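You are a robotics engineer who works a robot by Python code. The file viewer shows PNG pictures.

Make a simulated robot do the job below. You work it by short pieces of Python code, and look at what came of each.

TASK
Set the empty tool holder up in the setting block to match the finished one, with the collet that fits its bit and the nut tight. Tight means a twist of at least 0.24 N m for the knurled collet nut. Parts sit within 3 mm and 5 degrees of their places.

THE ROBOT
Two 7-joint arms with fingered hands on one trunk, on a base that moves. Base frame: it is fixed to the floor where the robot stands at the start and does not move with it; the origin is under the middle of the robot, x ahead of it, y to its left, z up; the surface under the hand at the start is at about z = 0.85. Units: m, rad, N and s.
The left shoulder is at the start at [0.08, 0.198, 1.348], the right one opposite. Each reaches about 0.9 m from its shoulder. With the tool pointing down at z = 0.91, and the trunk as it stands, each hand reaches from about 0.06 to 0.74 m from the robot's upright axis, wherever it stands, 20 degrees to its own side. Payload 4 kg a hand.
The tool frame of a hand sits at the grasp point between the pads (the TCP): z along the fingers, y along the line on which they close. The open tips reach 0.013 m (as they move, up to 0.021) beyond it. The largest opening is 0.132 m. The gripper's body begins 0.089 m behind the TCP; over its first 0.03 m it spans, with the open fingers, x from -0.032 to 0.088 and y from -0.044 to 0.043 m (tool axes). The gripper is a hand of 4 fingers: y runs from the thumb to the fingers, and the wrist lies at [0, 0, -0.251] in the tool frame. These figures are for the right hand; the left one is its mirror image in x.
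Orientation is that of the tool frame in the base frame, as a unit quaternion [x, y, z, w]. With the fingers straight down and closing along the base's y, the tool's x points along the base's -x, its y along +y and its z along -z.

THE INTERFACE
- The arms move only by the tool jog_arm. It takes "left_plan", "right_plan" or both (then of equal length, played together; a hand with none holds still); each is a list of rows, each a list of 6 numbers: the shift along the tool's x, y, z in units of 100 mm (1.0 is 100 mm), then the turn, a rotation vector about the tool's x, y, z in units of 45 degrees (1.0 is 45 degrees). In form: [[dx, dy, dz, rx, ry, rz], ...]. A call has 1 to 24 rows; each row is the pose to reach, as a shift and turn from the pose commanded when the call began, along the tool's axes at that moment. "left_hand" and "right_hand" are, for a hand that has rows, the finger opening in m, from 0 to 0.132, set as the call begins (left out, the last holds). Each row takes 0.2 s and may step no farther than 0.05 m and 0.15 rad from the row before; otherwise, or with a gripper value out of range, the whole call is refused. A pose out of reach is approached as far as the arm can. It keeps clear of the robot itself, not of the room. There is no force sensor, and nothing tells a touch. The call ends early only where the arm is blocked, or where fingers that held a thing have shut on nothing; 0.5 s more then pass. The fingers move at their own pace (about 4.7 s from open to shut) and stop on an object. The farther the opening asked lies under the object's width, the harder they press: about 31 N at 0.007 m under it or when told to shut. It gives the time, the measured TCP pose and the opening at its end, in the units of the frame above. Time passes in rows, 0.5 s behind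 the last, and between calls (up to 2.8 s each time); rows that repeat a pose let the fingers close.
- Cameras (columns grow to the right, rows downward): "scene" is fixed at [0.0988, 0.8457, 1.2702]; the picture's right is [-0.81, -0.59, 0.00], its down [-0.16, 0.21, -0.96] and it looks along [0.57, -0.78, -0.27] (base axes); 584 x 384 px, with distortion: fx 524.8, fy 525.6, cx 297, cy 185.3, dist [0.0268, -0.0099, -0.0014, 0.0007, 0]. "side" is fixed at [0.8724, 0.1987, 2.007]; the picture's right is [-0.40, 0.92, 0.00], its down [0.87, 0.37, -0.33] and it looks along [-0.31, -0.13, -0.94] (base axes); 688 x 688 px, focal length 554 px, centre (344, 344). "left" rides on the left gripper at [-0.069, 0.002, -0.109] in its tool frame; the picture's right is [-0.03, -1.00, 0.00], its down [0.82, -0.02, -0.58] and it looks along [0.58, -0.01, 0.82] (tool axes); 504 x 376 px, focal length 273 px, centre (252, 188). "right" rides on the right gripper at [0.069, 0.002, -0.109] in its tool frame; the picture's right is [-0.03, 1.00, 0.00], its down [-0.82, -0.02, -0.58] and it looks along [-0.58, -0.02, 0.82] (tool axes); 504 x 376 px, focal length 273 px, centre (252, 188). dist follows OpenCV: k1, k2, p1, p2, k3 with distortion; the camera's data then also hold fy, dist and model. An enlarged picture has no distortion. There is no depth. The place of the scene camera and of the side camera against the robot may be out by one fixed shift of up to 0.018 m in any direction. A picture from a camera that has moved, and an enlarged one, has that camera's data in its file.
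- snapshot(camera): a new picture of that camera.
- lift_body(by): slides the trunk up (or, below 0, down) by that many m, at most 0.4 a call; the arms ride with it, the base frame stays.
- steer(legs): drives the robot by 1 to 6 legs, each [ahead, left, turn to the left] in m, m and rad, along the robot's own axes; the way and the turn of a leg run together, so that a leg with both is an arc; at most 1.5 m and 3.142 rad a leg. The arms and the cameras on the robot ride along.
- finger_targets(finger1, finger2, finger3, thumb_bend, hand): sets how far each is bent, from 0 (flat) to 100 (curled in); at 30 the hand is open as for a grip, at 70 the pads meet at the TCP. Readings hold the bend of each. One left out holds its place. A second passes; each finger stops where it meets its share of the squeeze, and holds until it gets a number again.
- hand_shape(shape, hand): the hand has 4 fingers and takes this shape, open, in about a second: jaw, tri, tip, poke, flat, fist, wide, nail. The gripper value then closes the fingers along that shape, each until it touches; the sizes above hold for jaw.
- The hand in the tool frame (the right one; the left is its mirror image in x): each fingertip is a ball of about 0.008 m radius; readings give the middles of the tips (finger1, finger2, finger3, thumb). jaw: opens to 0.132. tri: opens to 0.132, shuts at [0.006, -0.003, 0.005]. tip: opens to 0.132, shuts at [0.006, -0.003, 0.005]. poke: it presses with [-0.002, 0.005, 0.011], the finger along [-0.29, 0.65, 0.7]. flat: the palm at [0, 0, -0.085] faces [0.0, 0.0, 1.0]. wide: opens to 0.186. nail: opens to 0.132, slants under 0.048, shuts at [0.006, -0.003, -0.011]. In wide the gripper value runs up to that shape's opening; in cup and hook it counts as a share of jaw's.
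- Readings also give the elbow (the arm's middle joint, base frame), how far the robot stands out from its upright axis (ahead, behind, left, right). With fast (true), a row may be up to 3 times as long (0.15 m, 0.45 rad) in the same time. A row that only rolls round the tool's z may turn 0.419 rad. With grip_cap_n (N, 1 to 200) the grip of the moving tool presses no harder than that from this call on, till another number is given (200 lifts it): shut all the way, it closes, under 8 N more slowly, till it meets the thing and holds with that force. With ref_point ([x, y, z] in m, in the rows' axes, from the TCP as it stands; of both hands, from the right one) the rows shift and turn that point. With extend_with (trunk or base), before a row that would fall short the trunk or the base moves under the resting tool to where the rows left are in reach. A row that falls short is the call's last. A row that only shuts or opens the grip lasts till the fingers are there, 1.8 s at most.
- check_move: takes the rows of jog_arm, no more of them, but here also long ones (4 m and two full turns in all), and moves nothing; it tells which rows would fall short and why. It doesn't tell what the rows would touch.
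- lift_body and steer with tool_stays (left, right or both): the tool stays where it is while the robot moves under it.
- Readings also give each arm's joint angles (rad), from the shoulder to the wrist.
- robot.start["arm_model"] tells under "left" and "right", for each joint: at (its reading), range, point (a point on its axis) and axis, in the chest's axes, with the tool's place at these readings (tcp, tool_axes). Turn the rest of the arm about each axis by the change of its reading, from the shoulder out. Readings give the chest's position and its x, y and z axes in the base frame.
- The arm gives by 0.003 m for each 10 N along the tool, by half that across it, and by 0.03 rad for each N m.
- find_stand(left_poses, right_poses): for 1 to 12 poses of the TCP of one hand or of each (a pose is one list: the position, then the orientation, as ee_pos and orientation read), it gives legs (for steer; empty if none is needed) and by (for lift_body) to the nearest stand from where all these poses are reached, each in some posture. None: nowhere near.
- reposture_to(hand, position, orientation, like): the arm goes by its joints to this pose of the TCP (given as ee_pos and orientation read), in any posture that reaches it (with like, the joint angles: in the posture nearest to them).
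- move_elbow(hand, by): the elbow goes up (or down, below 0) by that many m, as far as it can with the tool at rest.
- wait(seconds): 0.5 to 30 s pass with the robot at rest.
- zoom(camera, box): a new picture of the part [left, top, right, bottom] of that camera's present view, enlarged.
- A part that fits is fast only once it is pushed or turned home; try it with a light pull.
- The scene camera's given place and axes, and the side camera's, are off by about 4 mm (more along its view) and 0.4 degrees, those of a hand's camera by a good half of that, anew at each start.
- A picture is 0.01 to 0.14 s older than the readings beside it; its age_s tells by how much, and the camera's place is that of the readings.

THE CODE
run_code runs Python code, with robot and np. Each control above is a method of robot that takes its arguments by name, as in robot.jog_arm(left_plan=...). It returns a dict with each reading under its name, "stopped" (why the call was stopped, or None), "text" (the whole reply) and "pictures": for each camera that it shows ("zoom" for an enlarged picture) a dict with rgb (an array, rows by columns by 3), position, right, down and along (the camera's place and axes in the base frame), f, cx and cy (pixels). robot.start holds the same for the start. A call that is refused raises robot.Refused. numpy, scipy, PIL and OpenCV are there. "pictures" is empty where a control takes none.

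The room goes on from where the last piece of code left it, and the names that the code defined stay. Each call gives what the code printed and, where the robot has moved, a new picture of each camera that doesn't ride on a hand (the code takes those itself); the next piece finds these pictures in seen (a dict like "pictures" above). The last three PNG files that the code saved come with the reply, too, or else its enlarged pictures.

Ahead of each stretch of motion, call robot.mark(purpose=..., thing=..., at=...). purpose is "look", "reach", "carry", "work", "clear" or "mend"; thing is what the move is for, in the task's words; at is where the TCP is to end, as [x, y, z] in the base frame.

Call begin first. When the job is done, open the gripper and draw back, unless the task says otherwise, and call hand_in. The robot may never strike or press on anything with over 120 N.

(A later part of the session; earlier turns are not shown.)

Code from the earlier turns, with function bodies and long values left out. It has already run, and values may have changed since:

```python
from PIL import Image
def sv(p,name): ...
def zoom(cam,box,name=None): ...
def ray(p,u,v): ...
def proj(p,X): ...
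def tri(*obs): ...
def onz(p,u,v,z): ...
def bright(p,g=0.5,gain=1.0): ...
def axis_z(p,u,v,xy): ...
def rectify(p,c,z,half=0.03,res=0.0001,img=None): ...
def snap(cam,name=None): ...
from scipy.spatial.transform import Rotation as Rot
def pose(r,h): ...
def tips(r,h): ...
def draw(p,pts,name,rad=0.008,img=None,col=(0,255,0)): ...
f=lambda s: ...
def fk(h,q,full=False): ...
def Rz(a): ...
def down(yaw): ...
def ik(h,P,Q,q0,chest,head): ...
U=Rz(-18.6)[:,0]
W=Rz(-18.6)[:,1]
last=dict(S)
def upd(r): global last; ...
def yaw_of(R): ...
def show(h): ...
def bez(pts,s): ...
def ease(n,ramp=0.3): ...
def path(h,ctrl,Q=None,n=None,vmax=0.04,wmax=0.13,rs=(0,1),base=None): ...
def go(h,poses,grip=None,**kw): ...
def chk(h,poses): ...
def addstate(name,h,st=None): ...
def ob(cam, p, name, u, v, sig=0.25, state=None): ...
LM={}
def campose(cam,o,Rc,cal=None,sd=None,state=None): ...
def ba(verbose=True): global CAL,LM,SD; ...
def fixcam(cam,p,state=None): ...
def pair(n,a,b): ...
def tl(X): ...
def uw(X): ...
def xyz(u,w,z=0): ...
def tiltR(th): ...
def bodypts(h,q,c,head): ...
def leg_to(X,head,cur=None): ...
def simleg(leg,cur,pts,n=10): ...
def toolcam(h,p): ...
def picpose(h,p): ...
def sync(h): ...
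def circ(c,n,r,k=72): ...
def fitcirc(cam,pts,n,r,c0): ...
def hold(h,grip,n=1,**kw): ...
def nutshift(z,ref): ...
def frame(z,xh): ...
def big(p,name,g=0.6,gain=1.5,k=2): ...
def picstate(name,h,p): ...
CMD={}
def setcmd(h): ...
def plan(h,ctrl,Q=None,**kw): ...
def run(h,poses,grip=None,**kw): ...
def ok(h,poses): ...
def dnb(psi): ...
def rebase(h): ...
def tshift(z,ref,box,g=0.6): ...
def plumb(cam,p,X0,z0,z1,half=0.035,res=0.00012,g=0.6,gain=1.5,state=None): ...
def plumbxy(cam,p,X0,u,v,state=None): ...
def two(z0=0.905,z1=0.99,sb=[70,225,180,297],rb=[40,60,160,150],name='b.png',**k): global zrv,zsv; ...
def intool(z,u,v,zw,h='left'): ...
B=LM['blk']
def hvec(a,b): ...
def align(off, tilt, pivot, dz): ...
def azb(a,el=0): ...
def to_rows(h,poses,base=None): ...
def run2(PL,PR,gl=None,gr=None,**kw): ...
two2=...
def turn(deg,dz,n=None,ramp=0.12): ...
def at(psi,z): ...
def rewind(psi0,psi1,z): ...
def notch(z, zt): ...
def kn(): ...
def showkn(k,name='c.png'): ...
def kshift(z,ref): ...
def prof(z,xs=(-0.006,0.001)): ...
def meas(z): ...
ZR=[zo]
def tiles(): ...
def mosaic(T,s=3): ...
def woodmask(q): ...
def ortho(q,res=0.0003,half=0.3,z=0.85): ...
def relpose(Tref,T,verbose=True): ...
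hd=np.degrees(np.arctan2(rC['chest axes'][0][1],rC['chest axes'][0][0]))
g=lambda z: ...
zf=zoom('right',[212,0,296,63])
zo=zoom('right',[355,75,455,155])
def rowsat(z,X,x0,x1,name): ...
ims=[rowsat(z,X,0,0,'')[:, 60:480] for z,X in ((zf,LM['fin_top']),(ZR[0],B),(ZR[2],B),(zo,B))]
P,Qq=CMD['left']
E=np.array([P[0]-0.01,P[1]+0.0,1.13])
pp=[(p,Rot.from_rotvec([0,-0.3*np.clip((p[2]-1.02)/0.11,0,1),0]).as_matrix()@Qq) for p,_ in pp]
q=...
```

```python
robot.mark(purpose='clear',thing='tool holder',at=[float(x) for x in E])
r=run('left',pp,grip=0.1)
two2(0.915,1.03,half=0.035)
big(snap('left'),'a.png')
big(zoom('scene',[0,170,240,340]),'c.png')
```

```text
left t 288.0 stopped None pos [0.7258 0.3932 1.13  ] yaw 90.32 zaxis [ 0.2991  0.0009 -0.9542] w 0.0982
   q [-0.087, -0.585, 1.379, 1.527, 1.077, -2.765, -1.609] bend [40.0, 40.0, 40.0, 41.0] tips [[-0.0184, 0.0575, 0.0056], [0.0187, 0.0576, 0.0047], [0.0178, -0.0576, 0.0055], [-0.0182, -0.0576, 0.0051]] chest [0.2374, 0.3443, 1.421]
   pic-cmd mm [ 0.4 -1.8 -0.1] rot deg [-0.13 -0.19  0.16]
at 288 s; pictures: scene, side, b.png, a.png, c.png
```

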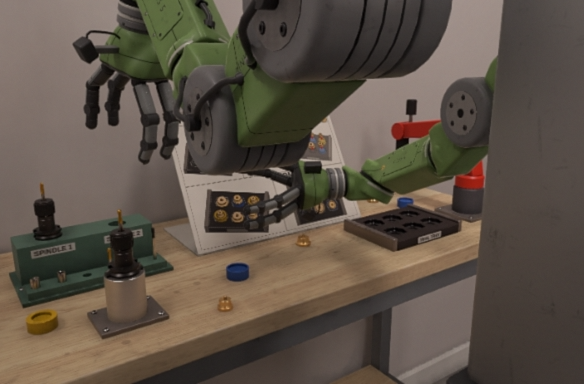

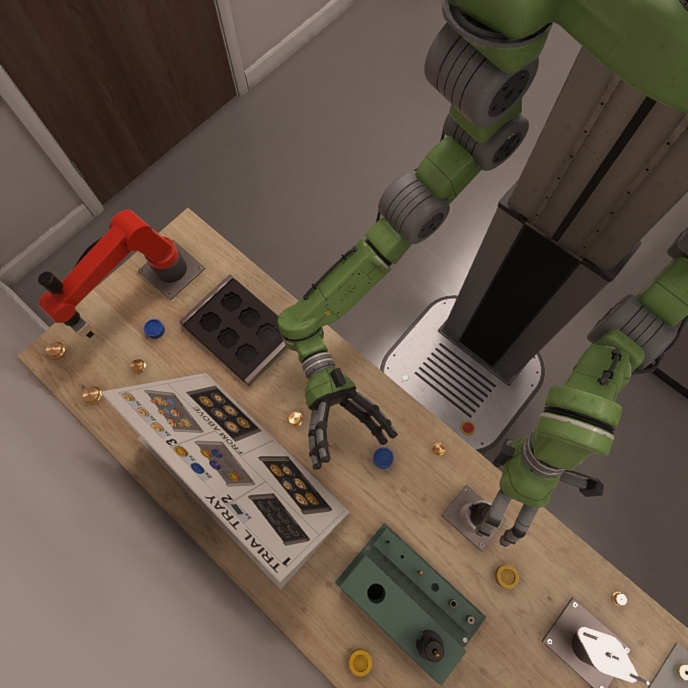

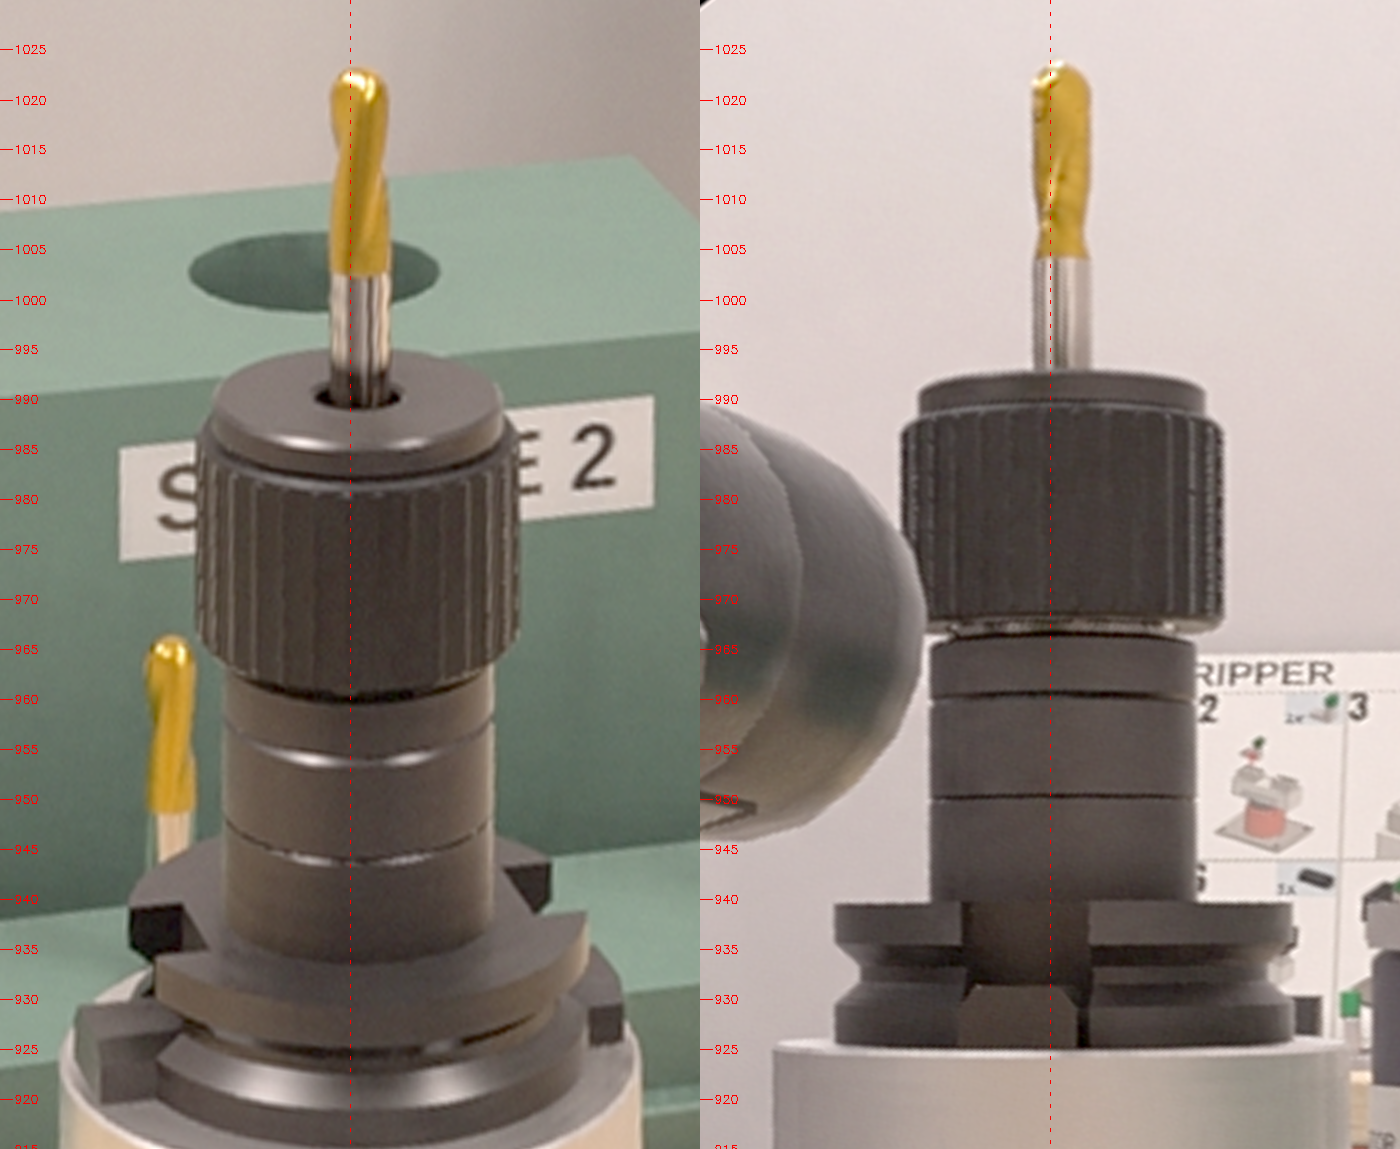

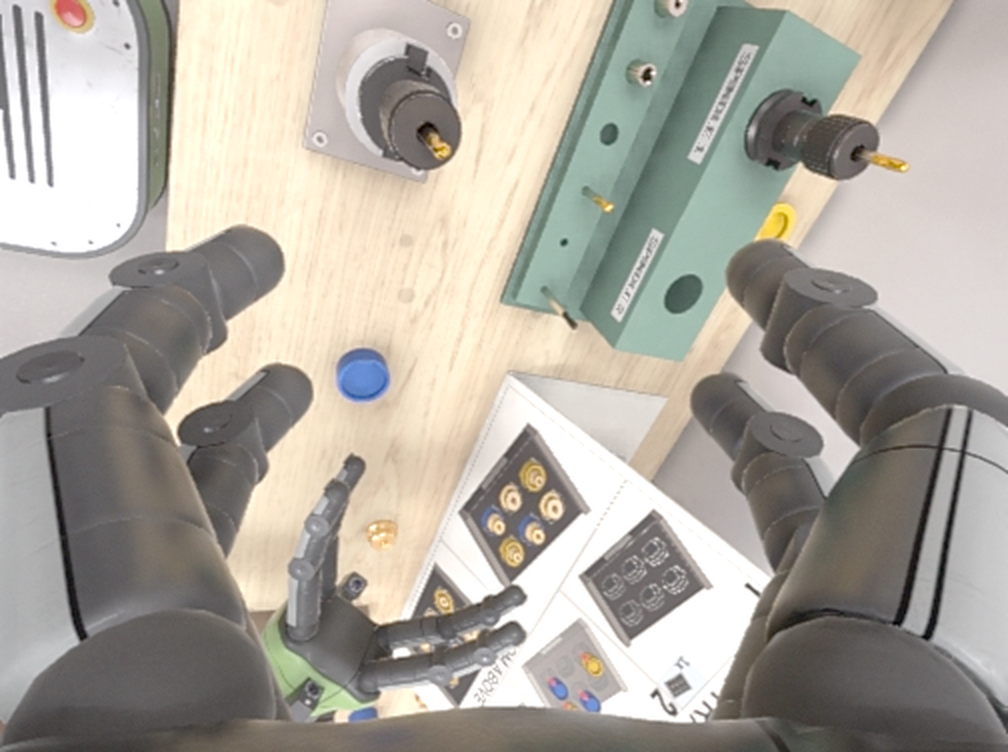

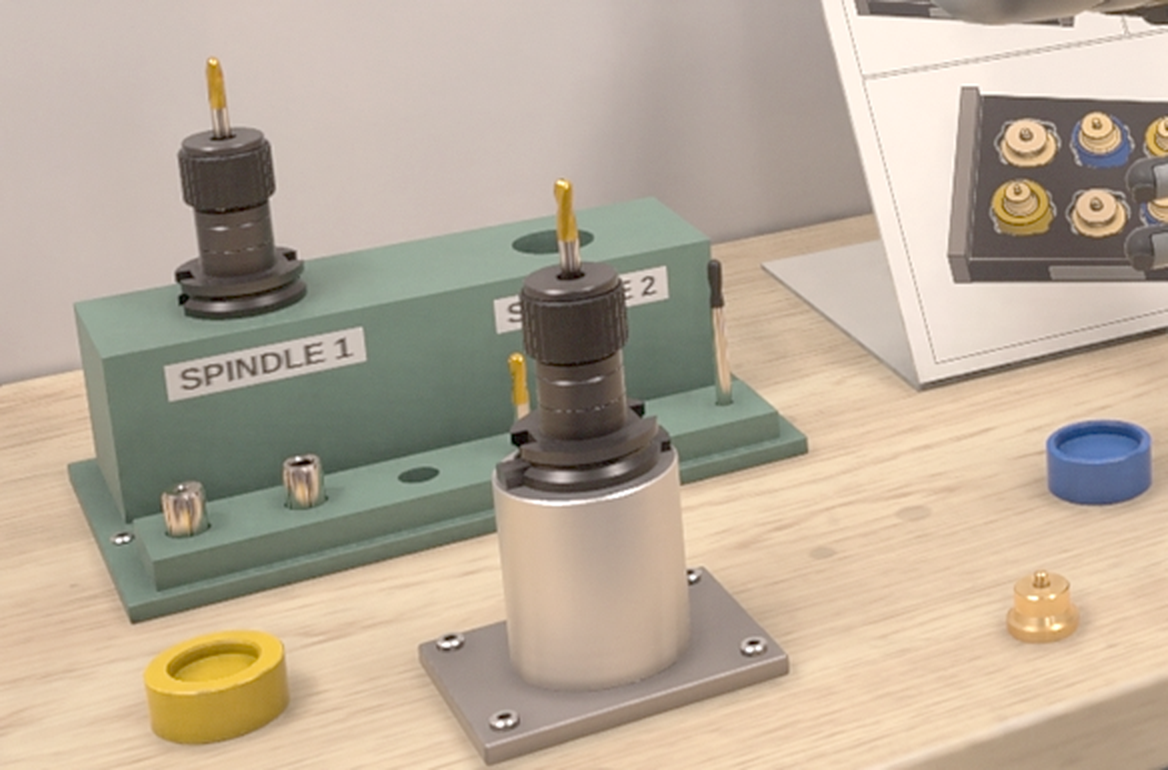

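```python
s0=robot.start['pictures']
Image.fromarray(np.hstack([s0['side']['rgb'],snap('side')['rgb']])).save('a.png')
Image.fromarray(np.hstack([s0['scene']['rgb'],snap('scene')['rgb']])).save('b.png')
```

```text
at 288 s; pictures: a.png, b.png
```

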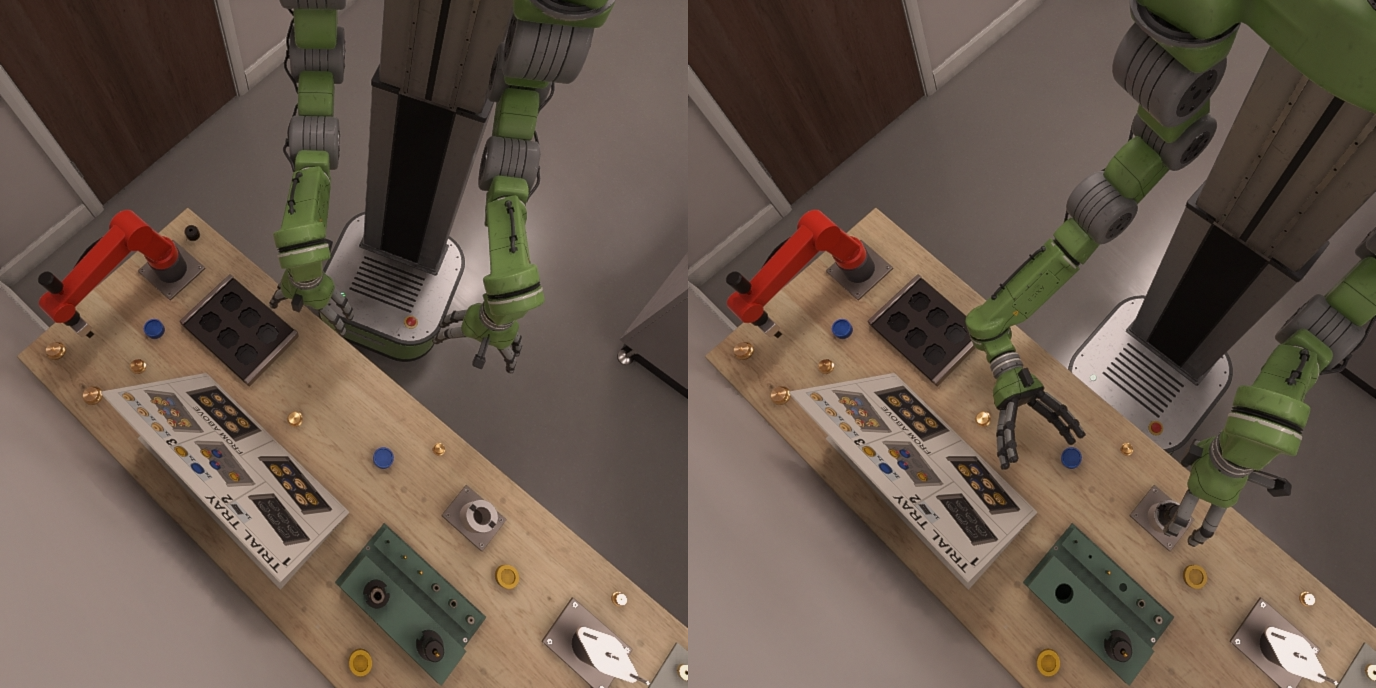

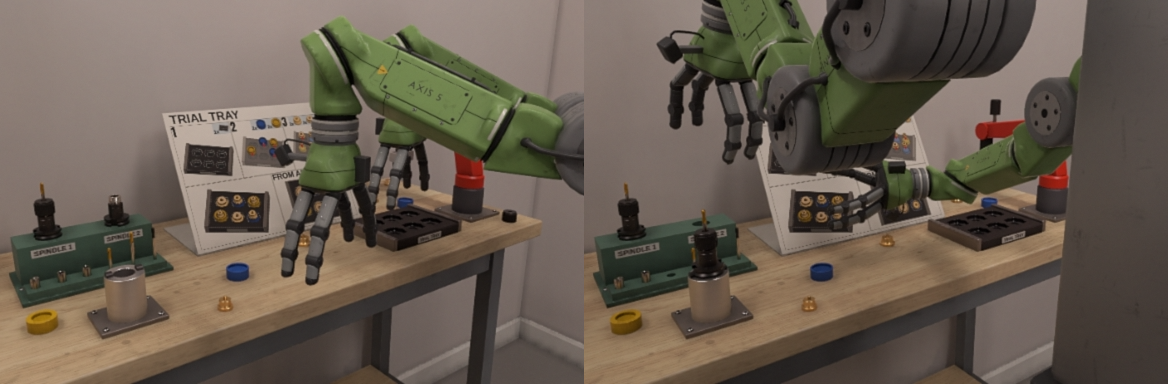

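Request:
hand_in()

```text
Handed in.
```

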